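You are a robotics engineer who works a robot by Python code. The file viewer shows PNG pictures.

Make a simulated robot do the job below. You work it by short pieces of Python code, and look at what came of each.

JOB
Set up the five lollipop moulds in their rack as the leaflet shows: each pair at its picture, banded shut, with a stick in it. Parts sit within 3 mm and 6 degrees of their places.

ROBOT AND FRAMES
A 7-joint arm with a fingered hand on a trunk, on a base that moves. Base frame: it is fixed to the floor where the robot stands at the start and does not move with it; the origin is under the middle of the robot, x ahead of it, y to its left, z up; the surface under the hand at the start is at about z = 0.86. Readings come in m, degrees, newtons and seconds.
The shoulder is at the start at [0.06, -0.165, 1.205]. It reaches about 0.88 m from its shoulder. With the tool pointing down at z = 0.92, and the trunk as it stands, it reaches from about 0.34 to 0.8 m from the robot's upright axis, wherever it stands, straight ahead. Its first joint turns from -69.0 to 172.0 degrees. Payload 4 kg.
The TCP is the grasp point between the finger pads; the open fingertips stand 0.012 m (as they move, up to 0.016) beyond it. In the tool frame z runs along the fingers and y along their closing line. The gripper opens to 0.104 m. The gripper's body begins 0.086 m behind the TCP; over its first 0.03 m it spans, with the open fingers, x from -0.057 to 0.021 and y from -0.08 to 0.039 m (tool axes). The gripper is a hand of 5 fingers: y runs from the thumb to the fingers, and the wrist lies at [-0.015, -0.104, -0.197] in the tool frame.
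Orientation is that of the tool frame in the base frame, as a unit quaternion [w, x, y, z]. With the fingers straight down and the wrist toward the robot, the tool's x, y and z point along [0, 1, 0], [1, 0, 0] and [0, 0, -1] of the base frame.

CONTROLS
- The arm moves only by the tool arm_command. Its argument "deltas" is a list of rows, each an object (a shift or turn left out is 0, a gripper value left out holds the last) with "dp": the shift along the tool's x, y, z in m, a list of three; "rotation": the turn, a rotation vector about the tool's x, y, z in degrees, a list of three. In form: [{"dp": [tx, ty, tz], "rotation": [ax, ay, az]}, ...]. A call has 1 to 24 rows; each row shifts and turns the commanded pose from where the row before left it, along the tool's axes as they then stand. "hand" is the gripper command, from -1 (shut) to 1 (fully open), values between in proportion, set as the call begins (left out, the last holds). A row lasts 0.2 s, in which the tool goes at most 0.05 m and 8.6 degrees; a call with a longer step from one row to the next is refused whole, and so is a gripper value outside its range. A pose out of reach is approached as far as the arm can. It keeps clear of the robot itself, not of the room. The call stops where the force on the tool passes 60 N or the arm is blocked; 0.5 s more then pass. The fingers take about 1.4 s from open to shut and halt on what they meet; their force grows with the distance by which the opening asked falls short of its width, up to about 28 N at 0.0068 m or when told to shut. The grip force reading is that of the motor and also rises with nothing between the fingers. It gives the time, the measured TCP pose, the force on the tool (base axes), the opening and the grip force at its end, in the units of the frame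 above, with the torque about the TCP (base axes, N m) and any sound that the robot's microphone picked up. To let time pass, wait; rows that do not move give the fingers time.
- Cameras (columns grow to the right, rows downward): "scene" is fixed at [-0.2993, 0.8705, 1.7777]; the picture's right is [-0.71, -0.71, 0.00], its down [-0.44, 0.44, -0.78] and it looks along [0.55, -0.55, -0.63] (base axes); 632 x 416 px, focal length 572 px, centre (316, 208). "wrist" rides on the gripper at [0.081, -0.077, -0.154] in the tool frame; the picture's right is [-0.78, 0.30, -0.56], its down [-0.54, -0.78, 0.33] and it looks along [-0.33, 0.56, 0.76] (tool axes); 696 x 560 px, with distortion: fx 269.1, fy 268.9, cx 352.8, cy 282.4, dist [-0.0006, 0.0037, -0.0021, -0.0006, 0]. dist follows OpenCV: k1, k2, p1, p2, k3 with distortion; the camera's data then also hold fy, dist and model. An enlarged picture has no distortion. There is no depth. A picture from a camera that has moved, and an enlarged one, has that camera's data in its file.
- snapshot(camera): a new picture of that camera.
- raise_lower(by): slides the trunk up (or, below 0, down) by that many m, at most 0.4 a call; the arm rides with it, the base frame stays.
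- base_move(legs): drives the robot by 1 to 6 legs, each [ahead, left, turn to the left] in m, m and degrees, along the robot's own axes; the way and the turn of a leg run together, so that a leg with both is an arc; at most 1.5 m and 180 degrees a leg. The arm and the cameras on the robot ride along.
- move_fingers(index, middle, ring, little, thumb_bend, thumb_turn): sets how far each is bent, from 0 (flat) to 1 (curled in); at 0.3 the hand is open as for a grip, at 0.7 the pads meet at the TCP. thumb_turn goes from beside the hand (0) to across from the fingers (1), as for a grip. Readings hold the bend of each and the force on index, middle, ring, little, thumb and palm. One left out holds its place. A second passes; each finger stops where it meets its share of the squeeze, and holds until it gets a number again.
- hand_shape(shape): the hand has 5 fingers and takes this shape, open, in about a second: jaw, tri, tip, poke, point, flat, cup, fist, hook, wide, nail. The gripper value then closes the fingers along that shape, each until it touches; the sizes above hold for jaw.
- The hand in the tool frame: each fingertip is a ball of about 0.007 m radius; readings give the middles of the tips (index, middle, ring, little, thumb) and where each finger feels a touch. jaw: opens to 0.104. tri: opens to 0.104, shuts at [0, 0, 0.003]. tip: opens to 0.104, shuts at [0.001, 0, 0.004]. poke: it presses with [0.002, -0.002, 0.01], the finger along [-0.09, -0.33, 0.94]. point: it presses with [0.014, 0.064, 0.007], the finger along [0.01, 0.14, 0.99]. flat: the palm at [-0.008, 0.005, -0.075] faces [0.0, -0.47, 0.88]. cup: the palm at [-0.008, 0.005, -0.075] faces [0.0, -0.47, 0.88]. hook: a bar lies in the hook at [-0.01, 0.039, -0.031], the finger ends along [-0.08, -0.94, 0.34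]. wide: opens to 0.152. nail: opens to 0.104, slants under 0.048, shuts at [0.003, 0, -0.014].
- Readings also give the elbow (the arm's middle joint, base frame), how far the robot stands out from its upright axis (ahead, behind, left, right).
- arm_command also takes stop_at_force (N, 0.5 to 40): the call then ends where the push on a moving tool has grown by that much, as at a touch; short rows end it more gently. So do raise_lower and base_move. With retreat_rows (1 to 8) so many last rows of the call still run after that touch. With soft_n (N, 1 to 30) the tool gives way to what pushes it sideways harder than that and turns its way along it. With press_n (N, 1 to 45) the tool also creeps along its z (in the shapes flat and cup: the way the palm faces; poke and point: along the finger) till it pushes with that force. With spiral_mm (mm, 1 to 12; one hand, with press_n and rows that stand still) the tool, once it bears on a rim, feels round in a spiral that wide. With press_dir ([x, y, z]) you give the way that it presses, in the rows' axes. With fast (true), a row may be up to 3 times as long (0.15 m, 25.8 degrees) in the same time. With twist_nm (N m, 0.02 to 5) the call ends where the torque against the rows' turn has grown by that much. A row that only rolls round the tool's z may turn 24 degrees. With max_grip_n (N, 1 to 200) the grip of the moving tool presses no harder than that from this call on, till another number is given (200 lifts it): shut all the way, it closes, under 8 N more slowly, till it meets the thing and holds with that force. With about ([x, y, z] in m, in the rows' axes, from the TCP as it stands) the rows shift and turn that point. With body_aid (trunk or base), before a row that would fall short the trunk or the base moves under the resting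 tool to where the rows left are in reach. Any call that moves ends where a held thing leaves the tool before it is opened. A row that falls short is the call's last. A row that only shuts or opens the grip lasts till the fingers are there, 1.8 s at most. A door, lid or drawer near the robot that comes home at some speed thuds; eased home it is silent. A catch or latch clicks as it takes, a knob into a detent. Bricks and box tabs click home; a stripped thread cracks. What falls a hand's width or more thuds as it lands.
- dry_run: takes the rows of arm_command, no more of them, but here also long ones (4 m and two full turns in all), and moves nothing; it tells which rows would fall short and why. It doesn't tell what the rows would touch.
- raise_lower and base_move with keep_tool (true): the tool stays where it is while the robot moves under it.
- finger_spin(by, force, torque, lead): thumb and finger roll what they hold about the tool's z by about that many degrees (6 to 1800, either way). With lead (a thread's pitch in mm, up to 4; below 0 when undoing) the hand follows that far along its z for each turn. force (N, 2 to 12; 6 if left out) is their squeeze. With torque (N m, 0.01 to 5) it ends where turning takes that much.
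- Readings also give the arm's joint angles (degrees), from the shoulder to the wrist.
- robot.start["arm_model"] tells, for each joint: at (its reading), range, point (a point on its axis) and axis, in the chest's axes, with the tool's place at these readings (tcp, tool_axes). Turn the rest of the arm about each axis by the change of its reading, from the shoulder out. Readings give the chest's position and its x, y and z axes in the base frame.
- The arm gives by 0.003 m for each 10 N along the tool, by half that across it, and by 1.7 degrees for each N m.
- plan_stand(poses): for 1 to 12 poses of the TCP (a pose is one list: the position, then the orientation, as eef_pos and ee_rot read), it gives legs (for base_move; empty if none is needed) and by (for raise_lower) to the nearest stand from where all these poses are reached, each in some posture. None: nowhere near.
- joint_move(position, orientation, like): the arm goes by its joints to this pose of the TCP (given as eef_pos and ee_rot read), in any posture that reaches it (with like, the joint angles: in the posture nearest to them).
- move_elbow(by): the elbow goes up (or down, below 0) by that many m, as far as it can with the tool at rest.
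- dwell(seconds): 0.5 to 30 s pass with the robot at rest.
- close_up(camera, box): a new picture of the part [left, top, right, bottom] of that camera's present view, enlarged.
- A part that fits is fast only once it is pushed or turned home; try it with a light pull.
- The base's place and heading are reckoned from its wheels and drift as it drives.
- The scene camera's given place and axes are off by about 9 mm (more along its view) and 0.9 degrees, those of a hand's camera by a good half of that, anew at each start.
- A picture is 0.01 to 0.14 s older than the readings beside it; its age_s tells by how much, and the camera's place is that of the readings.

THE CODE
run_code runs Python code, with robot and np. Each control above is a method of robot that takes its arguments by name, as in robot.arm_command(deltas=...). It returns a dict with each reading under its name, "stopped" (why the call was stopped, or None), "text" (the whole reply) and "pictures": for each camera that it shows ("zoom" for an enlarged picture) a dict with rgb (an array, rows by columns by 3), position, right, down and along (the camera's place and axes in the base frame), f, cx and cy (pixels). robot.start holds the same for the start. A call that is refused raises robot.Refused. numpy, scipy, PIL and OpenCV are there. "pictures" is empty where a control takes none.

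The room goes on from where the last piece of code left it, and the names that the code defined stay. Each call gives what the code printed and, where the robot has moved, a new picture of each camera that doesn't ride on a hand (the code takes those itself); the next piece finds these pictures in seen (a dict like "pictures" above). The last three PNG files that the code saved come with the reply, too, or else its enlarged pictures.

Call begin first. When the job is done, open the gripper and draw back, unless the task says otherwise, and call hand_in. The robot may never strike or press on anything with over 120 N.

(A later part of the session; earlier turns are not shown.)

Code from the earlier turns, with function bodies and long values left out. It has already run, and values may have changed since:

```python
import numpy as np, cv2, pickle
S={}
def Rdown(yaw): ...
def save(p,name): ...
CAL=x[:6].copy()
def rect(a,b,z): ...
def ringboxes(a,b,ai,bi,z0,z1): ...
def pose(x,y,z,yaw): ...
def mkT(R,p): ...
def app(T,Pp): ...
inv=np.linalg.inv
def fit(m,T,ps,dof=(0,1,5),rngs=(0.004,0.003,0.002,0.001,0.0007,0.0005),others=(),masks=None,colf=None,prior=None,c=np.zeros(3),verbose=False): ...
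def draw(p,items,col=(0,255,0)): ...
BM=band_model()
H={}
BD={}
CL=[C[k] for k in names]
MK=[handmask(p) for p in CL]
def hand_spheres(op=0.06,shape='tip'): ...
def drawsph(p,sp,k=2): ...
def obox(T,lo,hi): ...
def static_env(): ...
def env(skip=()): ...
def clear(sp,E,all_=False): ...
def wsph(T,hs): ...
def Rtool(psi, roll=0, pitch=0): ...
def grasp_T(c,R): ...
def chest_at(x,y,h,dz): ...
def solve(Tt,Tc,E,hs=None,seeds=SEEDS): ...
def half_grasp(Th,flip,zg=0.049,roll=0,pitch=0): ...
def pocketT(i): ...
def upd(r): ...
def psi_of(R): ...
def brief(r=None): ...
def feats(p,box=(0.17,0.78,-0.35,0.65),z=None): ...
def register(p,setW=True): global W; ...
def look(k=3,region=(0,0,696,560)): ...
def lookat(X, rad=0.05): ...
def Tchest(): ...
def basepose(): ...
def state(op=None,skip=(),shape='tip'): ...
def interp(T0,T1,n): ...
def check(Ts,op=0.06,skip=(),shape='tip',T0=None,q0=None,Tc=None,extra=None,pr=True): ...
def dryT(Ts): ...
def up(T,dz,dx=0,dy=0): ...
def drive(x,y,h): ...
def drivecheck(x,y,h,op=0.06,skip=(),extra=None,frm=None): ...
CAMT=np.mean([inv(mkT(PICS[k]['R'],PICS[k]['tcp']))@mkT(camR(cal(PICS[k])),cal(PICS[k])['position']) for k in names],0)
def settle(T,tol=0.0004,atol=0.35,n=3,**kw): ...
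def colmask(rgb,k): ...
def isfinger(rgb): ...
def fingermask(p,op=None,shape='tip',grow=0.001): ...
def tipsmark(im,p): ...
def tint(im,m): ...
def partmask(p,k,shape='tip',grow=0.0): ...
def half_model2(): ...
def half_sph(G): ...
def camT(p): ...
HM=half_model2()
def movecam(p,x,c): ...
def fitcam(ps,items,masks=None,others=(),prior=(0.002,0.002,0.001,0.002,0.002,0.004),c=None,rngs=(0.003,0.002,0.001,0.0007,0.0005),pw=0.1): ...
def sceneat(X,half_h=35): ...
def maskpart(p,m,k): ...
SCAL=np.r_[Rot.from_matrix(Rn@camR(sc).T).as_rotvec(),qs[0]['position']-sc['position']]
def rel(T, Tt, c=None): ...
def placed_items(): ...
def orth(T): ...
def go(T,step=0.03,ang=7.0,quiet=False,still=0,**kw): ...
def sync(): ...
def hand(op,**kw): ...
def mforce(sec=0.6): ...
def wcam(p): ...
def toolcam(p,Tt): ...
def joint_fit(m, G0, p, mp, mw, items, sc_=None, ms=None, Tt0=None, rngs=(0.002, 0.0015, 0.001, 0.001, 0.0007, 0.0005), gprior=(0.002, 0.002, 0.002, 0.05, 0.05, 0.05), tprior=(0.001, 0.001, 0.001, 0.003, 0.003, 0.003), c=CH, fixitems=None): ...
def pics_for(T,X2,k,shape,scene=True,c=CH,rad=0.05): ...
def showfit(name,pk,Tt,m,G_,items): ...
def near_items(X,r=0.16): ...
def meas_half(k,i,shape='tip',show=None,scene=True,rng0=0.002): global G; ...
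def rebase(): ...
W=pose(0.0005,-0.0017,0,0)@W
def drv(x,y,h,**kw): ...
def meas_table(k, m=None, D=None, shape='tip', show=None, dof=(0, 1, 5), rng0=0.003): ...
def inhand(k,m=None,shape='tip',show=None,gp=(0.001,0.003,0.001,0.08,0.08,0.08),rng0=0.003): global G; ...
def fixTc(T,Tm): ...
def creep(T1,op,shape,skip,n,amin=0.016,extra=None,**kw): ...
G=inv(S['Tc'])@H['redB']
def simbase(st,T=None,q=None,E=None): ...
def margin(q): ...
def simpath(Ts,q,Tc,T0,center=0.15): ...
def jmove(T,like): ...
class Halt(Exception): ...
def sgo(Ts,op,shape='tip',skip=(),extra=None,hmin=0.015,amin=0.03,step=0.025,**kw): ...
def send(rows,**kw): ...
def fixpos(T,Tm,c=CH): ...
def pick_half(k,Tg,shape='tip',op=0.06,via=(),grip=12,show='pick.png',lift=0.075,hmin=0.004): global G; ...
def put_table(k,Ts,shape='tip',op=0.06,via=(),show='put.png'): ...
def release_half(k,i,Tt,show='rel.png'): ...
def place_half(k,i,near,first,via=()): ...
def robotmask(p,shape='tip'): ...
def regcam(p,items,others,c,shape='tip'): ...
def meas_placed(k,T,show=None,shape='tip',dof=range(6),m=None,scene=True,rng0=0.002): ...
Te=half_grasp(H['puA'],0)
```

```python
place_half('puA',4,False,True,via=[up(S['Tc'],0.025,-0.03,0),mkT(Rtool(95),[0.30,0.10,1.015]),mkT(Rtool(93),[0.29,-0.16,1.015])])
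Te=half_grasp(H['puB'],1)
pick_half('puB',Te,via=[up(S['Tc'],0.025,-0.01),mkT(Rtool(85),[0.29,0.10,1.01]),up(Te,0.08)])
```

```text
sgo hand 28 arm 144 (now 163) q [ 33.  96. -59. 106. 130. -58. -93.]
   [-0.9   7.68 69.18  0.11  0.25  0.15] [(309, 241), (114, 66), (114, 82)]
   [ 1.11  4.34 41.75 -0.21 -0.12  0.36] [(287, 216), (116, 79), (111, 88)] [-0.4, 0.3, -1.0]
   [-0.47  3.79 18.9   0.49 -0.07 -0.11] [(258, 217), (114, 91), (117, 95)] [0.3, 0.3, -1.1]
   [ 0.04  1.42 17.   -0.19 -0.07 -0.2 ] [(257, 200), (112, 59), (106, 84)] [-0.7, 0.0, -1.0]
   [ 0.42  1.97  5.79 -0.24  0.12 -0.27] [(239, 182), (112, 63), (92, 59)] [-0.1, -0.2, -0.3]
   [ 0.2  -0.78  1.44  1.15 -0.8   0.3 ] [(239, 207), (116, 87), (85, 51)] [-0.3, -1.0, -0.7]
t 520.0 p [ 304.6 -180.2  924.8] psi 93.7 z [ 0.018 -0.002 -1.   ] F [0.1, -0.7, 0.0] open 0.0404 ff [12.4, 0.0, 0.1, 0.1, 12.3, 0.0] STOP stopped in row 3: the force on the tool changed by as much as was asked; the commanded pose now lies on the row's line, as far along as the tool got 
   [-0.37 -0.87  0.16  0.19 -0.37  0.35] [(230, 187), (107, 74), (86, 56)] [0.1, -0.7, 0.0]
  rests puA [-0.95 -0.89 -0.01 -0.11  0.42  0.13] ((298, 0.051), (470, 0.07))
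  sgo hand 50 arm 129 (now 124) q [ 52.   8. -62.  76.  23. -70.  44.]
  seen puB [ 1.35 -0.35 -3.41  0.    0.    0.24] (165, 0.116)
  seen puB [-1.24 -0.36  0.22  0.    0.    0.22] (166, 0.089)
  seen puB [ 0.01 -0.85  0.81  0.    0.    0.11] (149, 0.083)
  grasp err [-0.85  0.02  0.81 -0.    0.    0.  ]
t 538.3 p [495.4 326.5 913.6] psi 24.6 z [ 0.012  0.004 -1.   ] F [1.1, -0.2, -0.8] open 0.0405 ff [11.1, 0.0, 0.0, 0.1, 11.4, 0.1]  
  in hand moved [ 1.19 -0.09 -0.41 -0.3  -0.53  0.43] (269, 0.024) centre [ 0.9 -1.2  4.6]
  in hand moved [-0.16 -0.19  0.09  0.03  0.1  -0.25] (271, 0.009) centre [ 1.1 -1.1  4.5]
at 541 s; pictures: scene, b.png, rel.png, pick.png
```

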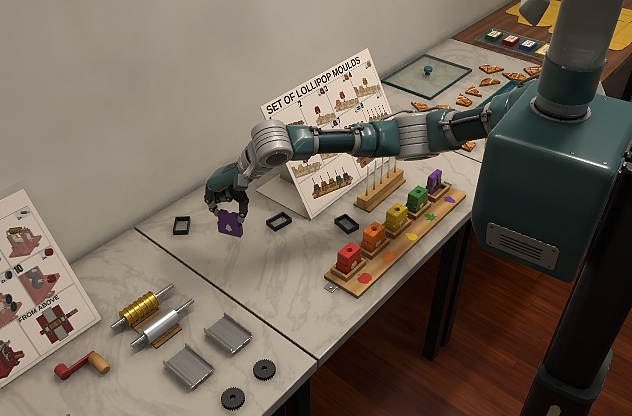

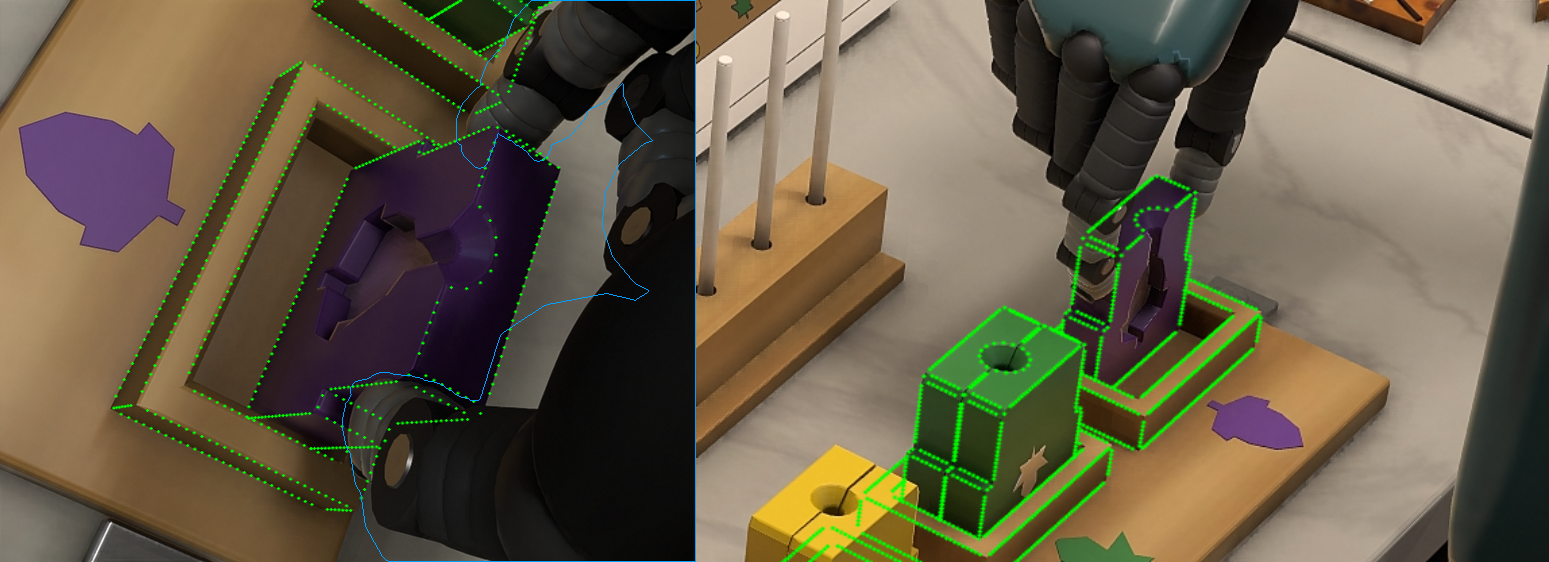

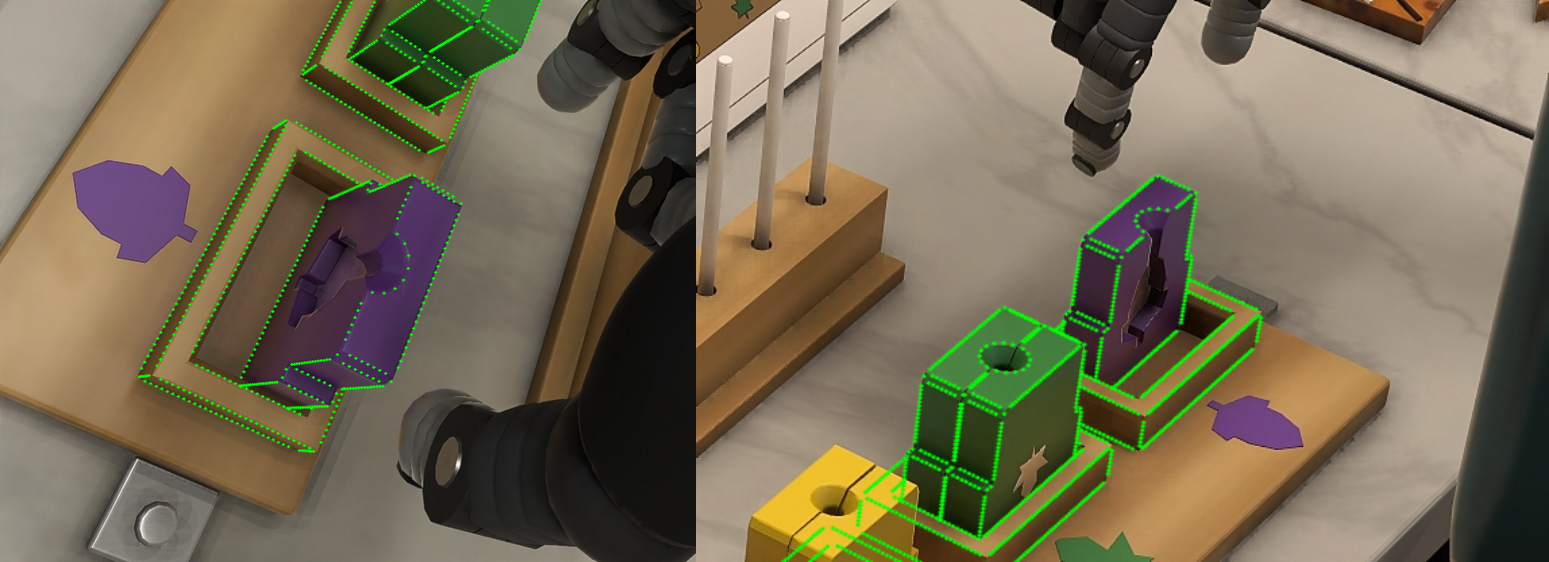

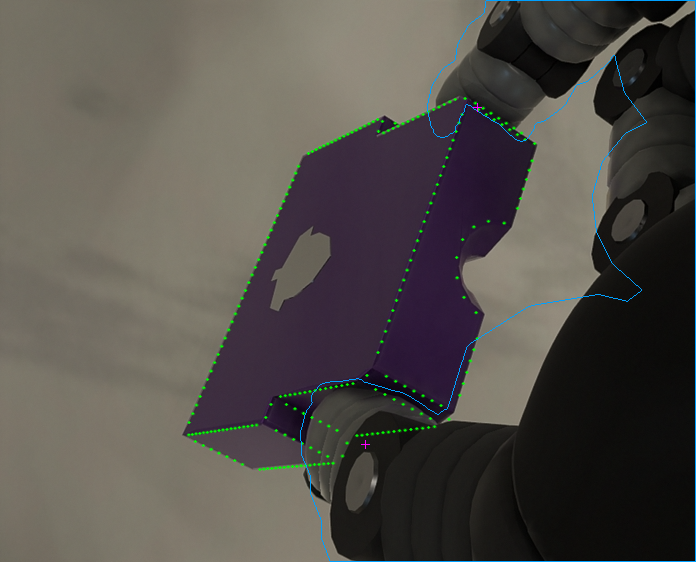

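```python
place_half('puB',4,True,False,via=[up(S['Tc'],0.025,-0.03,0),mkT(Rtool(85),[0.30,0.10,1.015]),mkT(Rtool(93),[0.283,-0.16,1.015])])
pickle.dump(dict(H=H,BD=BD,W=W,SCAL=SCAL,CAL=CAL,CAMT=CAMT),open('state.pkl','wb'))
```

```text
sgo hand 15 arm 133 (now 169) q [ 29.  99. -57. 109. 132. -55. -95.]
   [-0.94 -9.59 70.39  0.09 -0.14 -0.28] [(277, 235), (120, 98), (128, 86)]
   [ 0.65 -3.62 40.42  0.14  0.04  0.16] [(251, 216), (119, 94), (131, 71)] [-1.2, 0.0, -0.6]
   [-0.9  -1.8  18.09 -0.14  0.3   0.28] [(233, 193), (124, 80), (126, 92)] [-0.9, 0.8, 0.2]
   [ 0.52 -0.8  16.88  0.19 -0.04 -0.3 ] [(233, 191), (120, 81), (127, 98)] [0.0, 0.0, -1.6]
   [-0.44 -0.02  5.54  0.41 -0.05  0.24] [(211, 164), (93, 68), (92, 73)] [-0.5, 0.0, -0.6]
t 554.4 p [ 292.3 -181.   924.4] psi 93.4 z [ 0.008  0.004 -1.   ] F [-0.1, 1.0, -0.9] open 0.0406 ff [12.1, 0.0, 0.0, 0.0, 11.4, 0.0] STOP stopped in row 5: the force on the tool changed by as much as was asked; the commanded pose now lies on the row's line, as far along as the tool got 
   [ 0.48  0.21 -0.21 -0.78  0.31  0.27] [(200, 152), (79, 56), (85, 71)] [-0.1, 1.0, -0.9]
  rests puB [ 0.48  0.27 -0.28 -0.    0.37  0.32] ((295, 0.057), (425, 0.051))
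at 559 s; pictures: scene, a.png, b.png, rel.png
```

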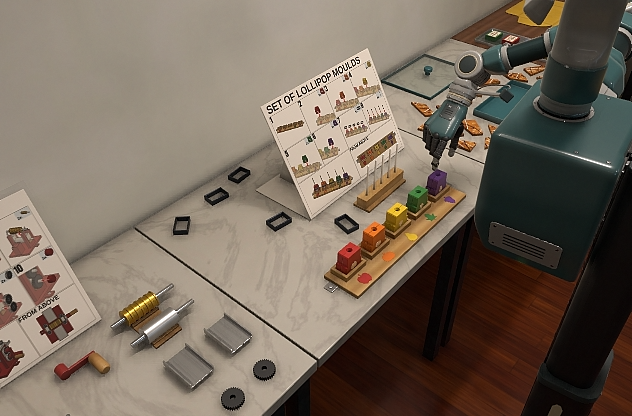

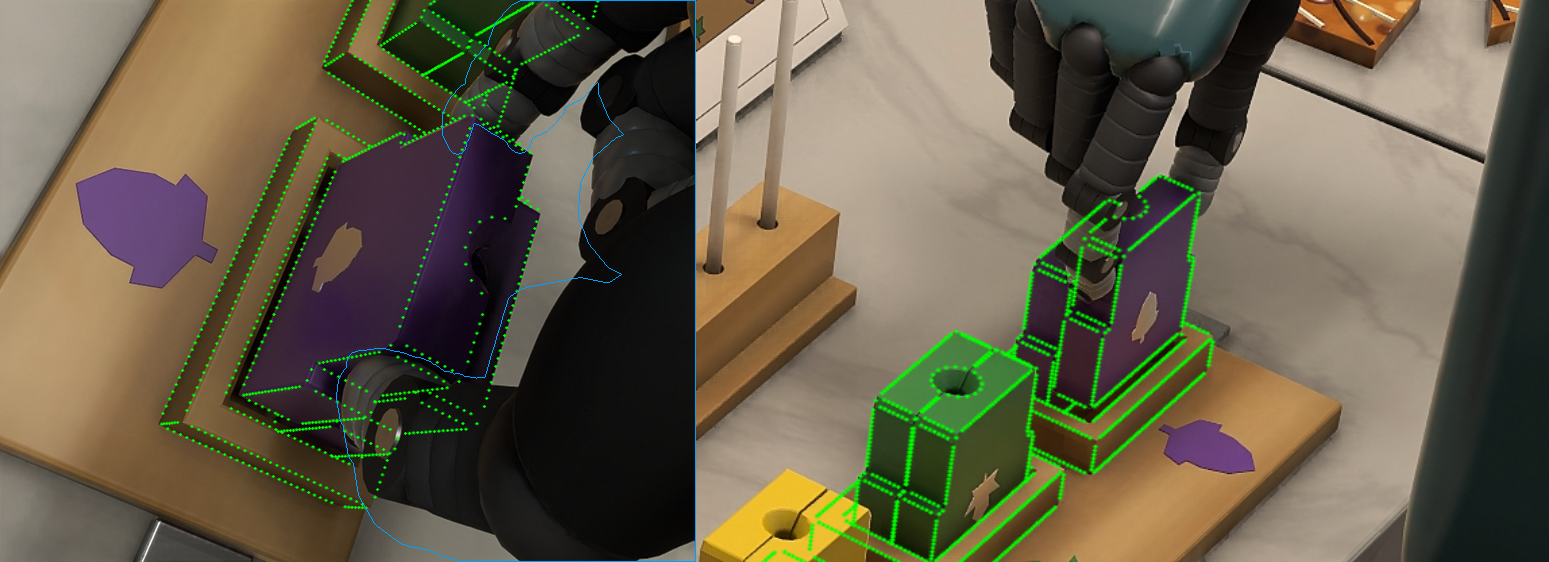

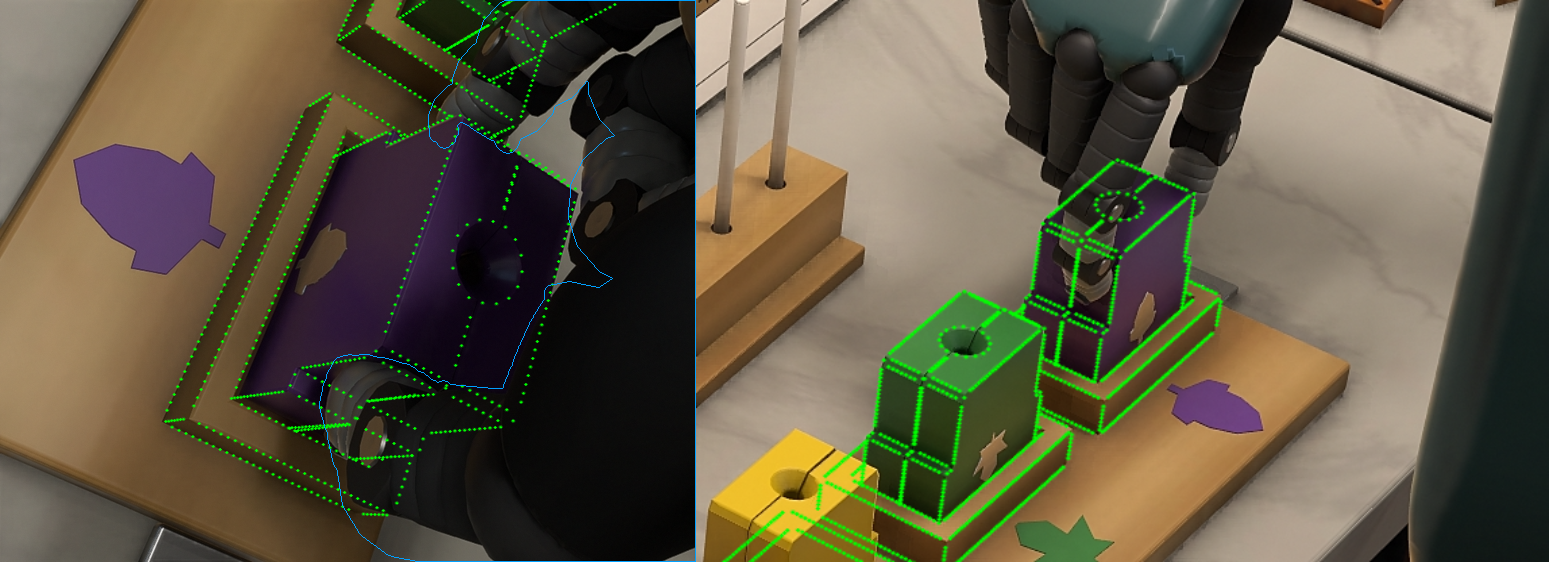

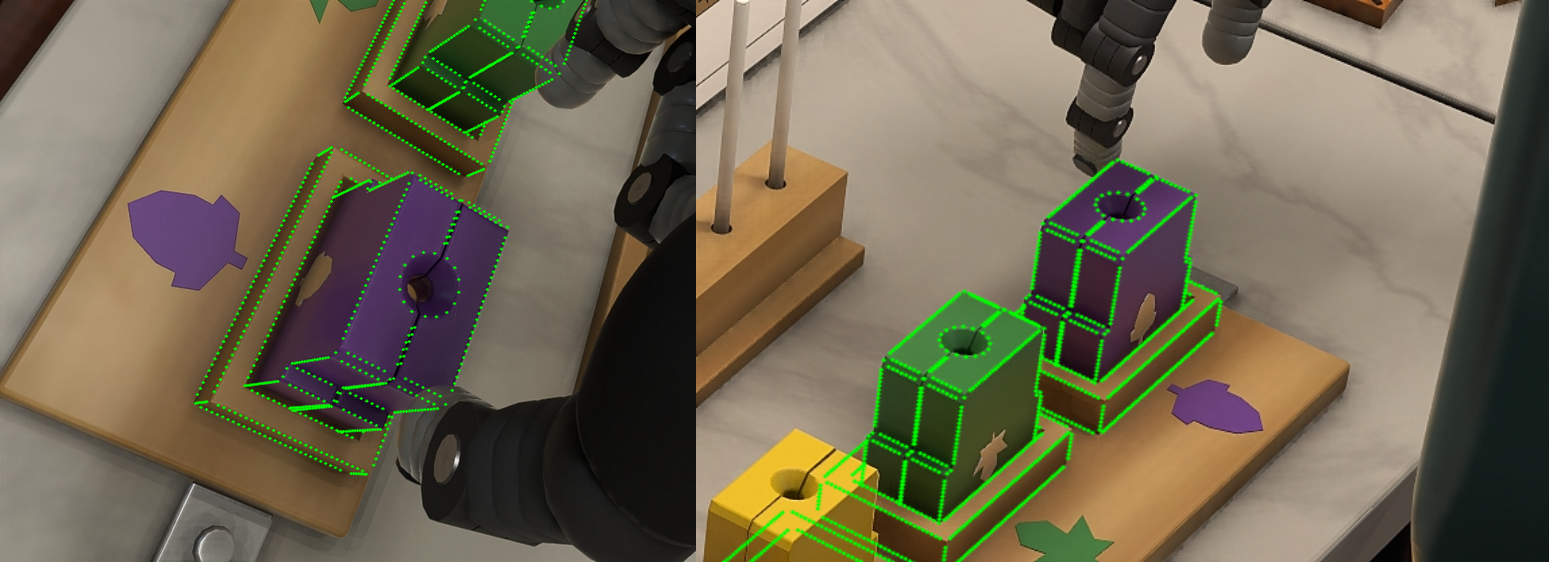

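```python
def band_grasp(Tb,psi,roll=0,pitch=0,zg=0.0095): return grasp_T(app(Tb,[0,0,zg]),Rtool(psi,roll,pitch))
sgo([up(S['Tc'],0.03,-0.01),mkT(Rtool(85),[0.30,0.06,1.01])],0.06)
upd(robot.hand_shape(shape='tri')); hand(0.048)
Tg=band_grasp(BD['b5'],80.7)
sgo([up(Tg,0.1),up(Tg,0.04)],0.048,'tri',skip=['b5'])
Tm=meas_table('b5',BM,BD,shape='tri',dof=(0,1,2,5),show='a.png')
p=lookat([app(BD['b5'],[0,0,0.007])],0.035); save((255*(p['rgb']/255.)**0.55).astype(np.uint8),'b.png'); PB=toolcam(p,S['Tc']); TmB=Tm
for k,psi in dict(b1=47.9,b2=-1.8,b3=10,b4=-3.8,b5=80.7).items():
    E=env([k,'table']); 
    for sh in ('tri','tip'):
        rr=[]
        for roll in ([0] if sh=='tri' else range(-45,1,5)):
            for pitch in ([0,-5,5] if sh=='tri' else range(-10,11,5)):
                c=clear(wsph(band_grasp(BD[k],psi,roll,pitch),hand_spheres(0.046,sh)),E); rr.append((round(c[0]*1000),c[1],int(c[2]),roll,pitch))
        print(k,sh,sorted(rr,reverse=True)[:3])
```

```text
sgo hand 52 arm 151 (now 156) q [ 38.  66. -50. 126.  84. -60. -26.]
  sgo hand 31 arm 37 (now 38) q [ 36.  55. -55. 104.  81. -54. -38.]
  seen b5 [-1.56 -1.47  3.31  0.    0.    0.6 ] (177, 0.101)
b1 tri [(32, 'wall', 38, 0, -5), (29, 'wall', 38, 0, 0), (26, 'wall', 40, 0, 5)]
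b1 tip [(65, 'wall', 0, -45, -10), (63, 'wall', 28, -40, -10), (63, 'wall', 28, -45, -5)]
b2 tri [(19, 'wall', 5, 0, -5), (15, 'wall', 5, 0, 0), (12, 'wall', 5, 0, 5)]
b2 tip [(23, 'wall', 2, 0, -10), (23, 'wall', 2, -5, -10), (22, 'wall', 5, -25, -10)]
b3 tri [(-11, 'wall', 15, 0, 5), (-13, 'leaf', 60, 0, 0), (-22, 'leaf', 60, 0, -5)]
b3 tip [(1, 'wall', 2, -40, -10), (1, 'wall', 2, -45, -10), (0, 'wall', 2, -35, -10)]
b4 tri [(-1, 'leaf', 53, 0, 5), (-1, 'leaf', 52, 0, 0), (-2, 'leaf', 52, 0, -5)]
b4 tip [(48, 'leaf', 31, -45, -10), (47, 'leafbase', 0, -45, -5), (44, 'leafbase', 0, -45, 0)]
b5 tri [(15, 'sticks', 57, 0, 5), (3, 'sticks', 57, 0, 0), (-9, 'sticks', 57, 0, -5)]
b5 tip [(27, 'holder', 12, -25, 10), (26, 'holder', 12, -20, 10), (25, 'orA', 34, -30, 10)]
at 567 s; pictures: scene, a.png, b.png
```

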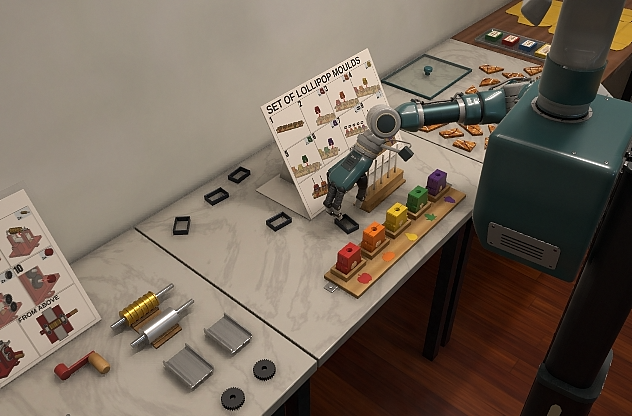

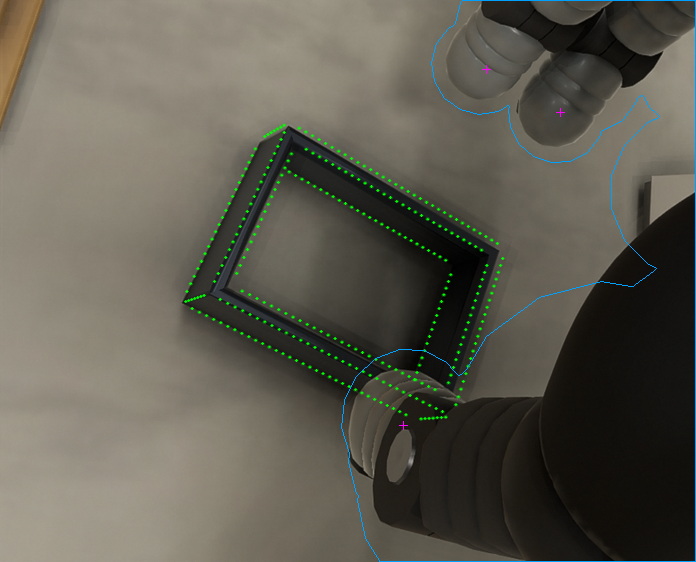

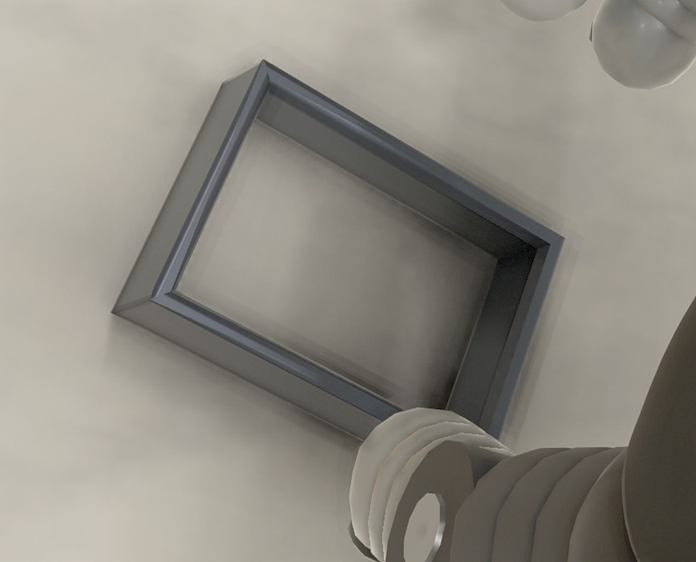

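```python
def band_model(W=0.053,D=0.035,H=0.014,t=0.003,c=0.002,ct=0.002):
    c0,s0=rect(W/2,D/2,0); c1,s1=rect(W/2,D/2,H); c2,s2=rect(W/2-t,D/2-t,H-ct); c3,s3=rect(W/2-t,D/2-t,c)
    return dict(segs=s0+s1+s2+s3+list(zip(c0,c1)),boxes=ringboxes(W/2,D/2,W/2-t,D/2-t,c,H-ct)+ringboxes(W/2,D/2,W/2-0.001,D/2-0.001,0,H))
mB=fingermask(PB,shape='tri')
for kw in [dict(c=0.0),dict(c=0.001,ct=0.001),dict(c=0.0015,ct=0.0015),dict(c=0.002,ct=0.002),dict(c=0.0025,ct=0.0025),dict(c=0.003,ct=0.003),dict(c=0.002,ct=0.002,t=0.0032),dict(c=0.002,ct=0.002,t=0.0028)]:
    m=band_model(**kw); T,e=fit(m,up(TmB,-0.002),[PB],masks=[mB],dof=(0,1,2,5),rngs=(0.002,0.001,0.0007,0.0005)); 
    T2,e2=fit(m,BD['b4'],CL,masks=MK,dof=(0,1,2,5),rngs=(0.001,0.0007,0.0005)); print(kw,rel(T,BD['b5']),e,rel(T2,BD['b4']),e2)
BM=band_model(); T,e=fit(BM,up(TmB,-0.002),[PB],masks=[mB],dof=(0,1,2,5),rngs=(0.002,0.001,0.0007,0.0005))
q=dict(PB); q['rgb']=(255*(PB['rgb']/255.)**0.55).astype(np.uint8); save(draw(q,[(BM,T)]),'a.png')
def band_grasp(Tb,psi,roll=0,pitch=0,zg=0.0095,dx=0): 
    R=Rtool(psi,roll,pitch); return grasp_T(app(Tb,[0,0,zg])+dx*Rdown(psi)[:,0],R)
for k,psi in dict(b4=-3.8,b5=80.7,b2=-1.8,b1=47.9).items():
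    E=env([k,'table']); rr=[]
    for roll in (0,-4,-8):
        for pitch in (0,-4,4):
            for dx in (0,0.005):
                c=clear(wsph(band_grasp(BD[k],psi,roll,pitch,dx=dx),hand_spheres(0.046,'tri')),E); rr.append((round(c[0]*1000),c[1],roll,pitch,dx))
    print(k,sorted(rr,reverse=True)[:5])
Th=S['T']
for st in [(-0.106,0.119,10,0.12),(-0.18,0.119,10,0.12),(-0.18,0.05,10,0.12),(-0.1,0.2,0,0.12)]:
    row=[]
    for i in range(5):
        T=band_grasp(pocketT(i)@pose(0,0,0.03,0),3.56); o=simpath([up(T,0.08),T],S['q'],chest_at(*st),Th); row.append((max(a[0] for a in o),min(a[1] for a in o)))
    print(st,row,o[-1][2].round())
```

```text
{'c': 0.0} [-0.39 -0.67 -0.72  0.    0.    0.05] (191, 0.088) [-0.02 -0.11  0.2   0.    0.    0.  ] (1350, 0.125)
{'c': 0.001, 'ct': 0.001} [-0.11 -0.31 -1.99  0.    0.    0.34] (195, 0.113) [-0.01 -0.05  0.07  0.    0.   -0.  ] (1348, 0.246)
{'c': 0.0015, 'ct': 0.0015} [-0.19 -0.32 -1.62  0.    0.    0.24] (195, 0.078) [-0.02 -0.08  0.09  0.    0.    0.01] (1350, 0.133)
{'c': 0.002, 'ct': 0.002} [-0.28 -0.46 -1.2   0.    0.    0.11] (196, 0.077) [-0.02 -0.08  0.08  0.    0.   -0.01] (1354, 0.095)
{'c': 0.0025, 'ct': 0.0025} [-0.08 -0.25 -1.86  0.    0.    0.06] (196, 0.102) [-0.   -0.05  0.07  0.    0.   -0.03] (1336, 0.152)
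{'c': 0.003, 'ct': 0.003} [ 0.01 -0.14 -2.16  0.    0.    0.16] (191, 0.154) [ 0.01 -0.04  0.04  0.    0.   -0.03] (1313, 0.232)
{'c': 0.002, 'ct': 0.002, 't': 0.0032} [-0.46 -0.6  -0.71  0.    0.   -0.  ] (196, 0.138) [-0.02 -0.14  0.2   0.    0.    0.  ] (1340, 0.128)
{'c': 0.002, 'ct': 0.002, 't': 0.0028} [ 0.   -0.18 -2.09  0.    0.    0.1 ] (195, 0.082) [ 0.01  0.01 -0.06  0.    0.   -0.04] (1355, 0.139)
b4 [(16, 'leaf', -8, 4, 0.005), (15, 'leaf', -8, 0, 0.005), (15, 'leaf', -8, -4, 0.005), (11, 'leaf', -4, 4, 0.005), (11, 'leaf', -8, 4, 0)]
b5 [(22, 'holder', -8, 4, 0.005), (20, 'holder', -8, 4, 0), (18, 'sticks', -4, 4, 0.005), (16, 'sticks', -4, 4, 0), (16, 'sticks', -8, 0, 0.005)]
b2 [(18, 'wall', 0, -4, 0.005), (18, 'wall', 0, -4, 0), (18, 'wall', -4, -4, 0), (18, 'wall', -8, -4, 0), (17, 'wall', -4, -4, 0.005)]
b1 [(39, 'wall', -8, -4, 0.005), (37, 'wall', -4, -4, 0.005), (37, 'wall', -8, 0, 0.005), (36, 'wall', -8, -4, 0), (35, 'wall', 0, -4, 0.005)]
(-0.106, 0.119, 10, 0.12) [(0, 4), (0, 2), (8, 1), (0, 3), (0, 11)] [ 19.  96. -71. 124.   3. -33.  94.]
(-0.18, 0.119, 10, 0.12) [(0, 13), (0, 14), (0, 12), (0, 15), (0, 22)] [ 13.  87. -52. 114.  26. -33.  70.]
(-0.18, 0.05, 10, 0.12) [(0, 10), (0, 15), (0, 14), (0, 13), (0, 17)] [ 10.  77. -44. 119.  24. -48.  68.]
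(-0.1, 0.2, 0, 0.12) [(0, 6), (0, 2), (0, 4), (0, 11), (0, 23)] [ 20.  92. -63. 114.  27. -22.  63.]
at 567 s; pictures: a.png
```

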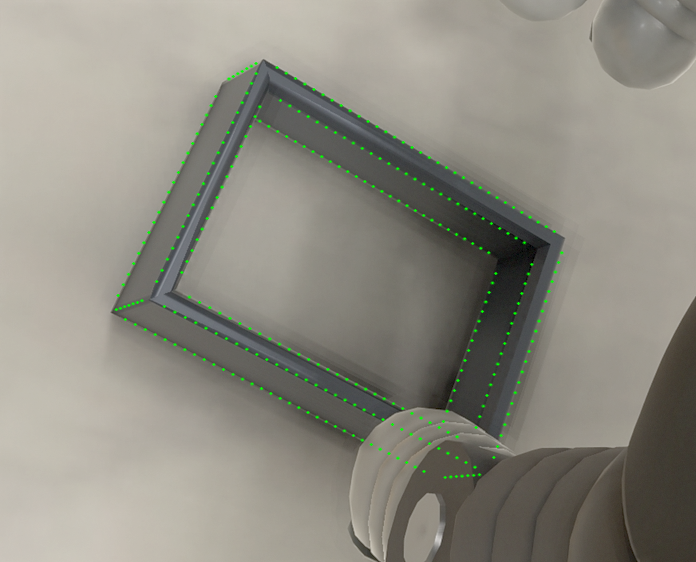

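```python
out=[]
for t_ in (0.0028,0.003):
  for c_ in (0.0,0.0015,0.002,0.0025,0.003):
    for ct in (0.0,0.0005,0.001,0.0015):
        m=band_model(c=c_,ct=ct,t=t_); T,e=fit(m,up(BD['b5'],-0.001),[PB],masks=[mB],dof=(0,1,2,5),rngs=(0.001,0.0007,0.0005)); out.append((e[1],t_,c_,ct,rel(T,BD['b5']),T))
out.sort(key=lambda o:o[0])
for o in out[:8]: print(o[:5])
_,t_,c_,ct,_,T=out[0]; BM=band_model(c=c_,ct=ct,t=t_); save(cv2.resize(draw(q,[(BM,T)]),None,fx=1.5,fy=1.5),'a.png')
```

```text
(0.062, 0.0028, 0.002, 0.0015, array([ 0.05, -0.17, -2.33,  0.  ,  0.  ,  0.19]))
(0.069, 0.0028, 0.0, 0.0005, array([-1.49, -1.42,  2.78,  0.  ,  0.  ,  0.12]))
(0.069, 0.003, 0.002, 0.0015, array([-0.19, -0.31, -1.64,  0.  ,  0.  ,  0.19]))
(0.075, 0.0028, 0.003, 0.001, array([ 0.31, -0.04, -3.36,  0.  ,  0.  ,  0.23]))
(0.079, 0.003, 0.0015, 0.0015, array([-0.2 , -0.31, -1.63,  0.  ,  0.  ,  0.15]))
(0.08, 0.003, 0.002, 0.0, array([-0.04, -0.03, -2.22,  0.  ,  0.  , -0.05]))
(0.081, 0.003, 0.0025, 0.0015, array([-0.11, -0.26, -1.92,  0.  ,  0.  ,  0.22]))
(0.082, 0.0028, 0.0025, 0.001, array([ 0.21, -0.07, -3.02,  0.  ,  0.  ,  0.27]))
at 567 s; pictures: a.png
```

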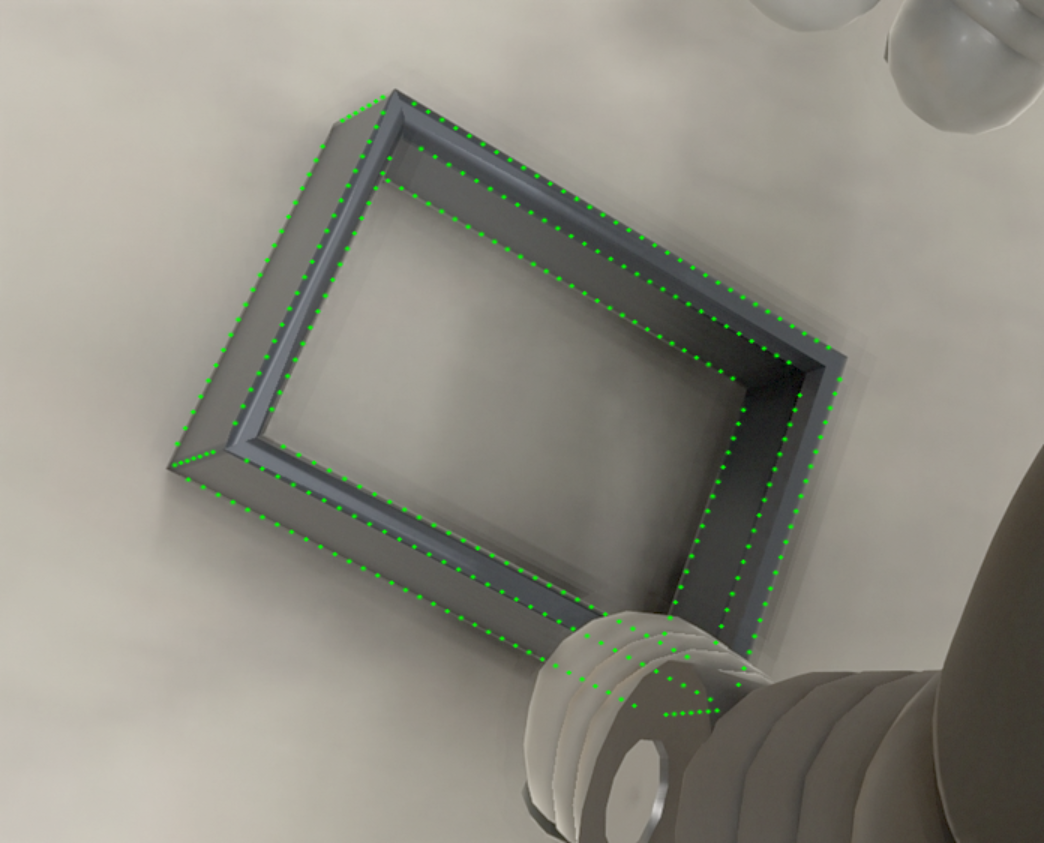

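```python
helpers19=r'''
def band_model(W=0.053,D=0.035,H=0.014,t=0.0029,c=0.0018,ct=0.0015):
    c0,s0=rect(W/2,D/2,0); c1,s1=rect(W/2,D/2,H); c2,s2=rect(W/2-t,D/2-t,H-ct); c3,s3=rect(W/2-t,D/2-t,c); c4,s4=rect(W/2-0.0014,D/2-0.0014,H)
    return dict(segs=s0+s1+s2+s3+s4+list(zip(c0,c1)),boxes=ringboxes(W/2,D/2,W/2-t,D/2-t,c,H-ct)+ringboxes(W/2,D/2,W/2-0.0014,D/2-0.0014,0,H))
CB=np.array([0,0,0.007])
def band_sph(G): return np.c_[app(G,[(x,y,0.007) for x in (-0.021,0,0.021) for y in (-0.012,0.012)]),np.full(6,0.008)]
def pick_band(k,Tg,op,shape='tri',via=(),grip=10,show='pick.png',lift=0.05,hmin=0.004,hm=0.012):
    global G
    if S['r']['shape']!=shape: upd(robot.hand_shape(shape=shape))
    if abs(S['r']['opening']-op)>0.004: hand(op)
    sgo(list(via)+[up(Tg,0.03)],op,shape,skip=[k],hmin=hm)
    mt=lambda sh=None: meas_table(k,BM,BD,shape=shape,dof=(0,1,2,5),show=sh)
    Tm=mt()
    if np.linalg.norm(rel(Tm,BD[k])[:3])>7 or abs(rel(Tm,BD[k])[5])>4: raise Halt('part not where expected')
    fixpos(BD[k],Tm,CB)
    c=clear(wsph(Tg,hand_spheres(op,shape)),env([k,'table']))
    if c[0]<hmin: raise Halt('tight %s'%(c,))
    r=go(up(Tg,0.013),step=0.006,quiet=True,stop_at_force=4)
    if r['stopped']: raise Halt('stopped')
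    Tm=mt(); fixpos(BD[k],Tm,CB)
    r=go(up(Tg,0.002),step=0.004,quiet=True,stop_at_force=3)
    if r['stopped']: raise Halt('stopped')
    for it in range(3):
        Tm=mt(show); fixpos(BD[k],Tm,CB); e=rel(S['Tc'],Tg)
        if abs(e[0])<1.5 and abs(e[1])<1.5 and abs(e[2])<0.9 or it==2: break
        r=go(Tg,quiet=True,step=0.002,stop_at_force=2.5)
    Th=BD[k].copy(); Th[:3,:3]=Tm[:3,:3]; G=inv(S['Tc'])@Th; print('  grasp err',e)
    send([{},{},{}],hand=-1,max_grip_n=grip); r=upd(robot.dwell(seconds=0.6)); brief(); print('  touch',r.get('touch'))
    if max(r['finger forces'][:2])<2: raise Halt('no grip')
    inhand(k,BM,shape=shape); del BD[k]
    go(up(S['Tc'],0.012),step=0.004,quiet=True); go(up(S['Tc'],lift-0.012),step=0.015,quiet=True); inhand(k,BM,shape=shape,show=show)
def meas_band(i,shape='tri',show=None,scene=True,rng0=0.002):
    global G
    T=S['Tc']@G; pk=pics_for(T,[pocketT(i)[:3,3]+[0,0,0.02]],None,shape,scene,c=CB,rad=0.05); items=near_items(pocketT(i)[:3,3]); p,mp,mw,s,ms=pk
    mp=fingermask(p,shape=shape,grow=-0.001); pk=(p,mp,mw,s,ms)
    fx=[items[0]]+[o for o in items[1:] if o[0] is HM and np.linalg.norm(o[1][:3,3]-pocketT(i)[:3,3])<0.02]; best=None
    for Tt0 in (p['T'],S['Tc'],S['T']):
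        o=joint_fit(BM,G,p,mp,mw,items,s,ms,Tt0=Tt0,rngs=(rng0,0.0015,0.001,0.001,0.0007,0.0005),fixitems=fx,c=CB,gprior=(0.001,0.001,0.001,0.04,0.04,0.04))
        if best is None or sum(b for a,b in o[2])>sum(b for a,b in best[2]): best=o
    Tt,G,info=best; S['Tv']=Tt; S['mi']=info
    if show: showfit(show,pk,Tt,BM,G,items)
    return Tt@G
def seatT(i,T):
    a=pocketT(i)@pose(0,0,0.030,0); return a if (a[:3,0]@T[:3,0])>0 else a@pose(0,0,0,180)
'''
open('helpers19.py','w').write(helpers19); exec(helpers19); BM=band_model()
Tg=band_grasp(BD['b5'],-9.3,zg=0.0092); print(clear(wsph(Tg,hand_spheres(0.066,'tri')),env(['b5','table']),True))
go(up(S['Tc'],0.07),quiet=True)
pick_band('b5',Tg,0.066,via=[up(Tg,0.11,-0.01,0.03)],lift=0.085)
```

```text
[('rack', 11, 22), ('holder', 14, 38), ('leaf', 23, 2), ('leafbase', 25, 2)]
  sgo hand 24 arm 78 (now 81) q [ 25.  42. -53. 119.   8. -88.  76.]
  seen b5 [ 1.08  0.38 -3.09  0.    0.    0.36] (290, 0.108)
  seen b5 [-0.18 -0.7   1.33  0.    0.    0.43] (267, 0.08)
  seen b5 [-0.64  0.2  -0.94  0.    0.    0.44] (261, 0.083)
  seen b5 [ 0.12  0.33 -0.51  0.    0.    0.51] (257, 0.087)
  grasp err [-0.33 -0.12 -0.51 -0.   -0.   -0.  ]
t 578.7 p [382.6  63.9 872.3] psi -9.4 z [ 0.009  0.005 -1.   ] F [-0.1, 0.2, 0.0] open 0.0477 ff [4.4, 5.2, 0.0, 0.0, 9.6, 0.0]  
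  touch [[0.0088, 0.0262, 0.0047], [-0.0092, 0.0266, 0.0038], None, None, [0.0, -0.0273, 0.0031]]
  in hand moved [-0.83 -0.01  0.51 -0.42 -0.06 -0.13] (348, 0.05) centre [ 0.3 -0.7  5.2]
  in hand moved [-0.1   0.16  0.25  0.36  0.26 -0.06] (349, 0.025) centre [ 0.5 -0.8  5. ]
at 581 s; pictures: scene, pick.png
```

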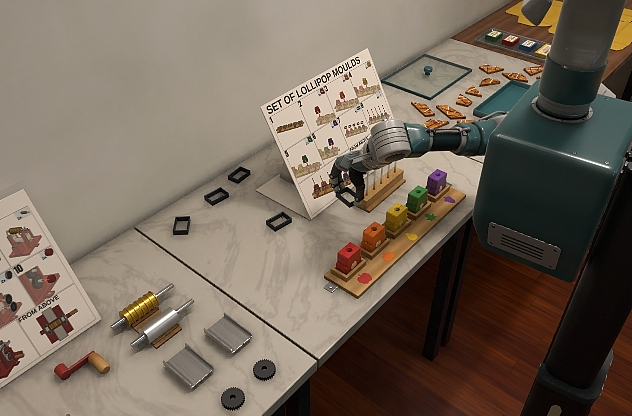

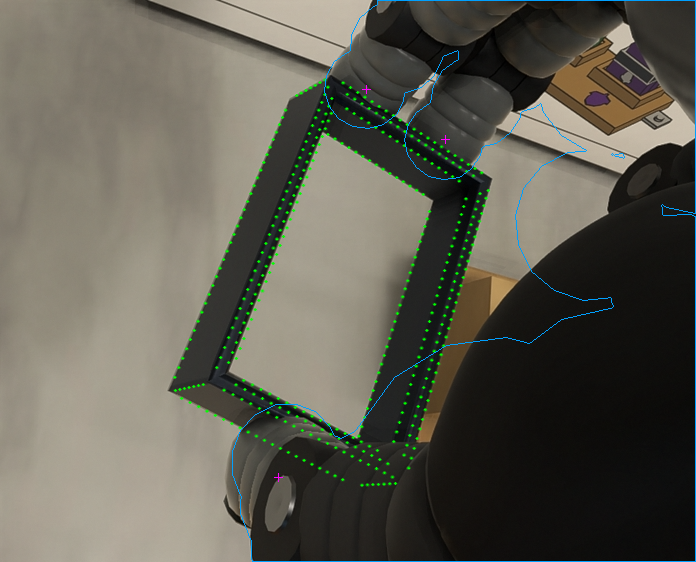

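```python
def bstep(i,Tt,z,st,f=3,show=None,rng0=0.002):
    r=go(Tt@pose(0,0,z,0)@inv(G),step=st,stop_at_force=f,quiet=True)
    T=meas_band(i,show=show,rng0=rng0); rebase(); e=rel(T,Tt); print('  ',e,S['mi'],r['ft_force'],r['finger forces'])
    if S['mi'][1][1]<30 or S['mi'][0][1]<60: raise Halt('poor fit')
    return r,e
def hover_band(i,psi,via=()):
    Tt=seatT(i,mkT(Rtool(psi),[0,0,0])@G); op=S['r']['opening']+0.005
    sgo(list(via)+[Tt@pose(0,0,0.05,0)@inv(G)],op,'tri',extra=band_sph(G),hmin=0.008)
    sync(); T=meas_band(i,rng0=0.003); rebase(); print('  ',rel(T,Tt),S['mi'])
    r,e=bstep(i,Tt,0.037,0.005)
    for it in range(4):
        r,e=bstep(i,Tt,0.0315,0.003,show='a.png')
        if max(abs(e[:2]))<0.8 and max(abs(e[3:]))<1.0: break
    return Tt
Tt=hover_band(0,93.6,via=[up(S['Tc'],0.02,-0.02,0.03)])
```

```text
sgo hand 20 arm 128 (now 139) q [ 46.  46. -68. 121.  70. -59. -18.]
   [ 1.86 -1.46 48.33  0.82  0.12  0.04] [(397, 296), (196, 129), (116, 57)]
   [-0.3   0.65 37.1   0.38  0.22 -0.23] [(376, 295), (190, 131), (110, 45)] [-1.3, 0.0, -1.2] [4.3, 5.2, 0.0, 0.1, 9.7, 0.0]
   [ 0.48 -0.63 31.69 -0.03 -0.3  -0.37] [(372, 295), (192, 152), (110, 73)] [0.4, 0.0, -1.5] [4.4, 5.3, 0.1, 0.0, 9.7, 0.0]
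at 588 s; pictures: scene, a.png
```

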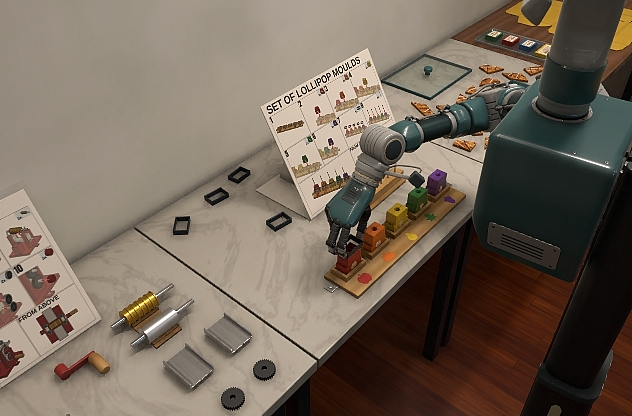

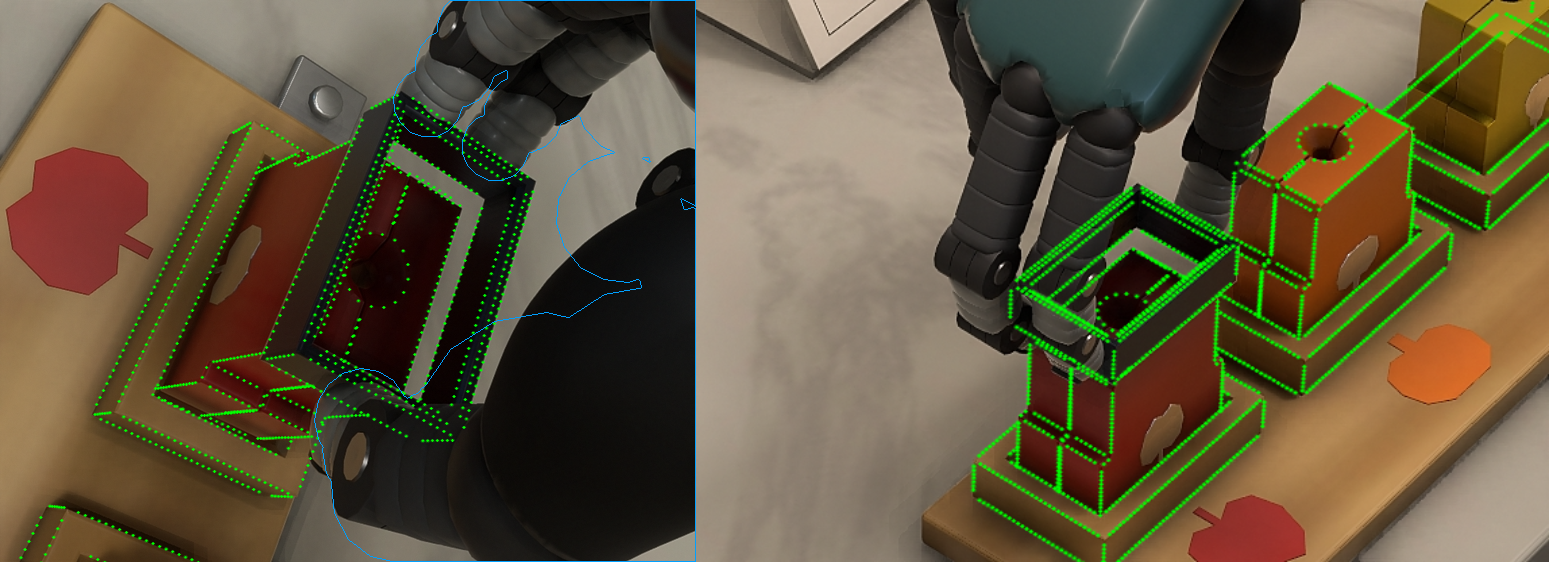

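```python
r,e=bstep(0,Tt,0.02,0.002,f=3,show='a.png')
if not r['stopped']:
    r,e=bstep(0,Tt,0.007,0.003,f=4)
if not r['stopped']:
    r,e=bstep(0,Tt,-0.003,0.002,f=4,show='b.png')
print(mforce())
```

```text
[-0.68  1.43 21.09  0.49  1.08 -0.1 ] [(295, 186), (146, 124), (105, 41)] [-0.9, 0.0, -0.5] [4.5, 5.2, 0.0, 0.0, 9.6, 0.1]
   [ 0.73 -0.69  5.85 -1.04 -0.77 -0.04] [(269, 172), (116, 70), (110, 67)] [-0.8, 0.1, -0.9] [4.5, 5.1, 0.0, 0.1, 9.8, 0.1]
t 592.8 p [273.5 178.4 915.5] psi 93.8 z [ 0.026  0.015 -1.   ] F [-1.1, -1.1, 1.8] open 0.047 ff [4.6, 5.7, 0.1, 0.1, 10.3, 0.1] STOP stopped in row 5: the force on the tool changed by as much as was asked; the commanded pose now lies on the row's line, as far along as the tool got 
   [-0.19  0.11  1.25 -2.36  0.29  0.84] [(244, 168), (115, 89), (103, 64)] [-1.1, -1.1, 1.8] [4.6, 5.7, 0.1, 0.1, 10.3, 0.1]
[-0.5  -0.42  1.83]
at 593 s; pictures: scene, a.png, b.png
```

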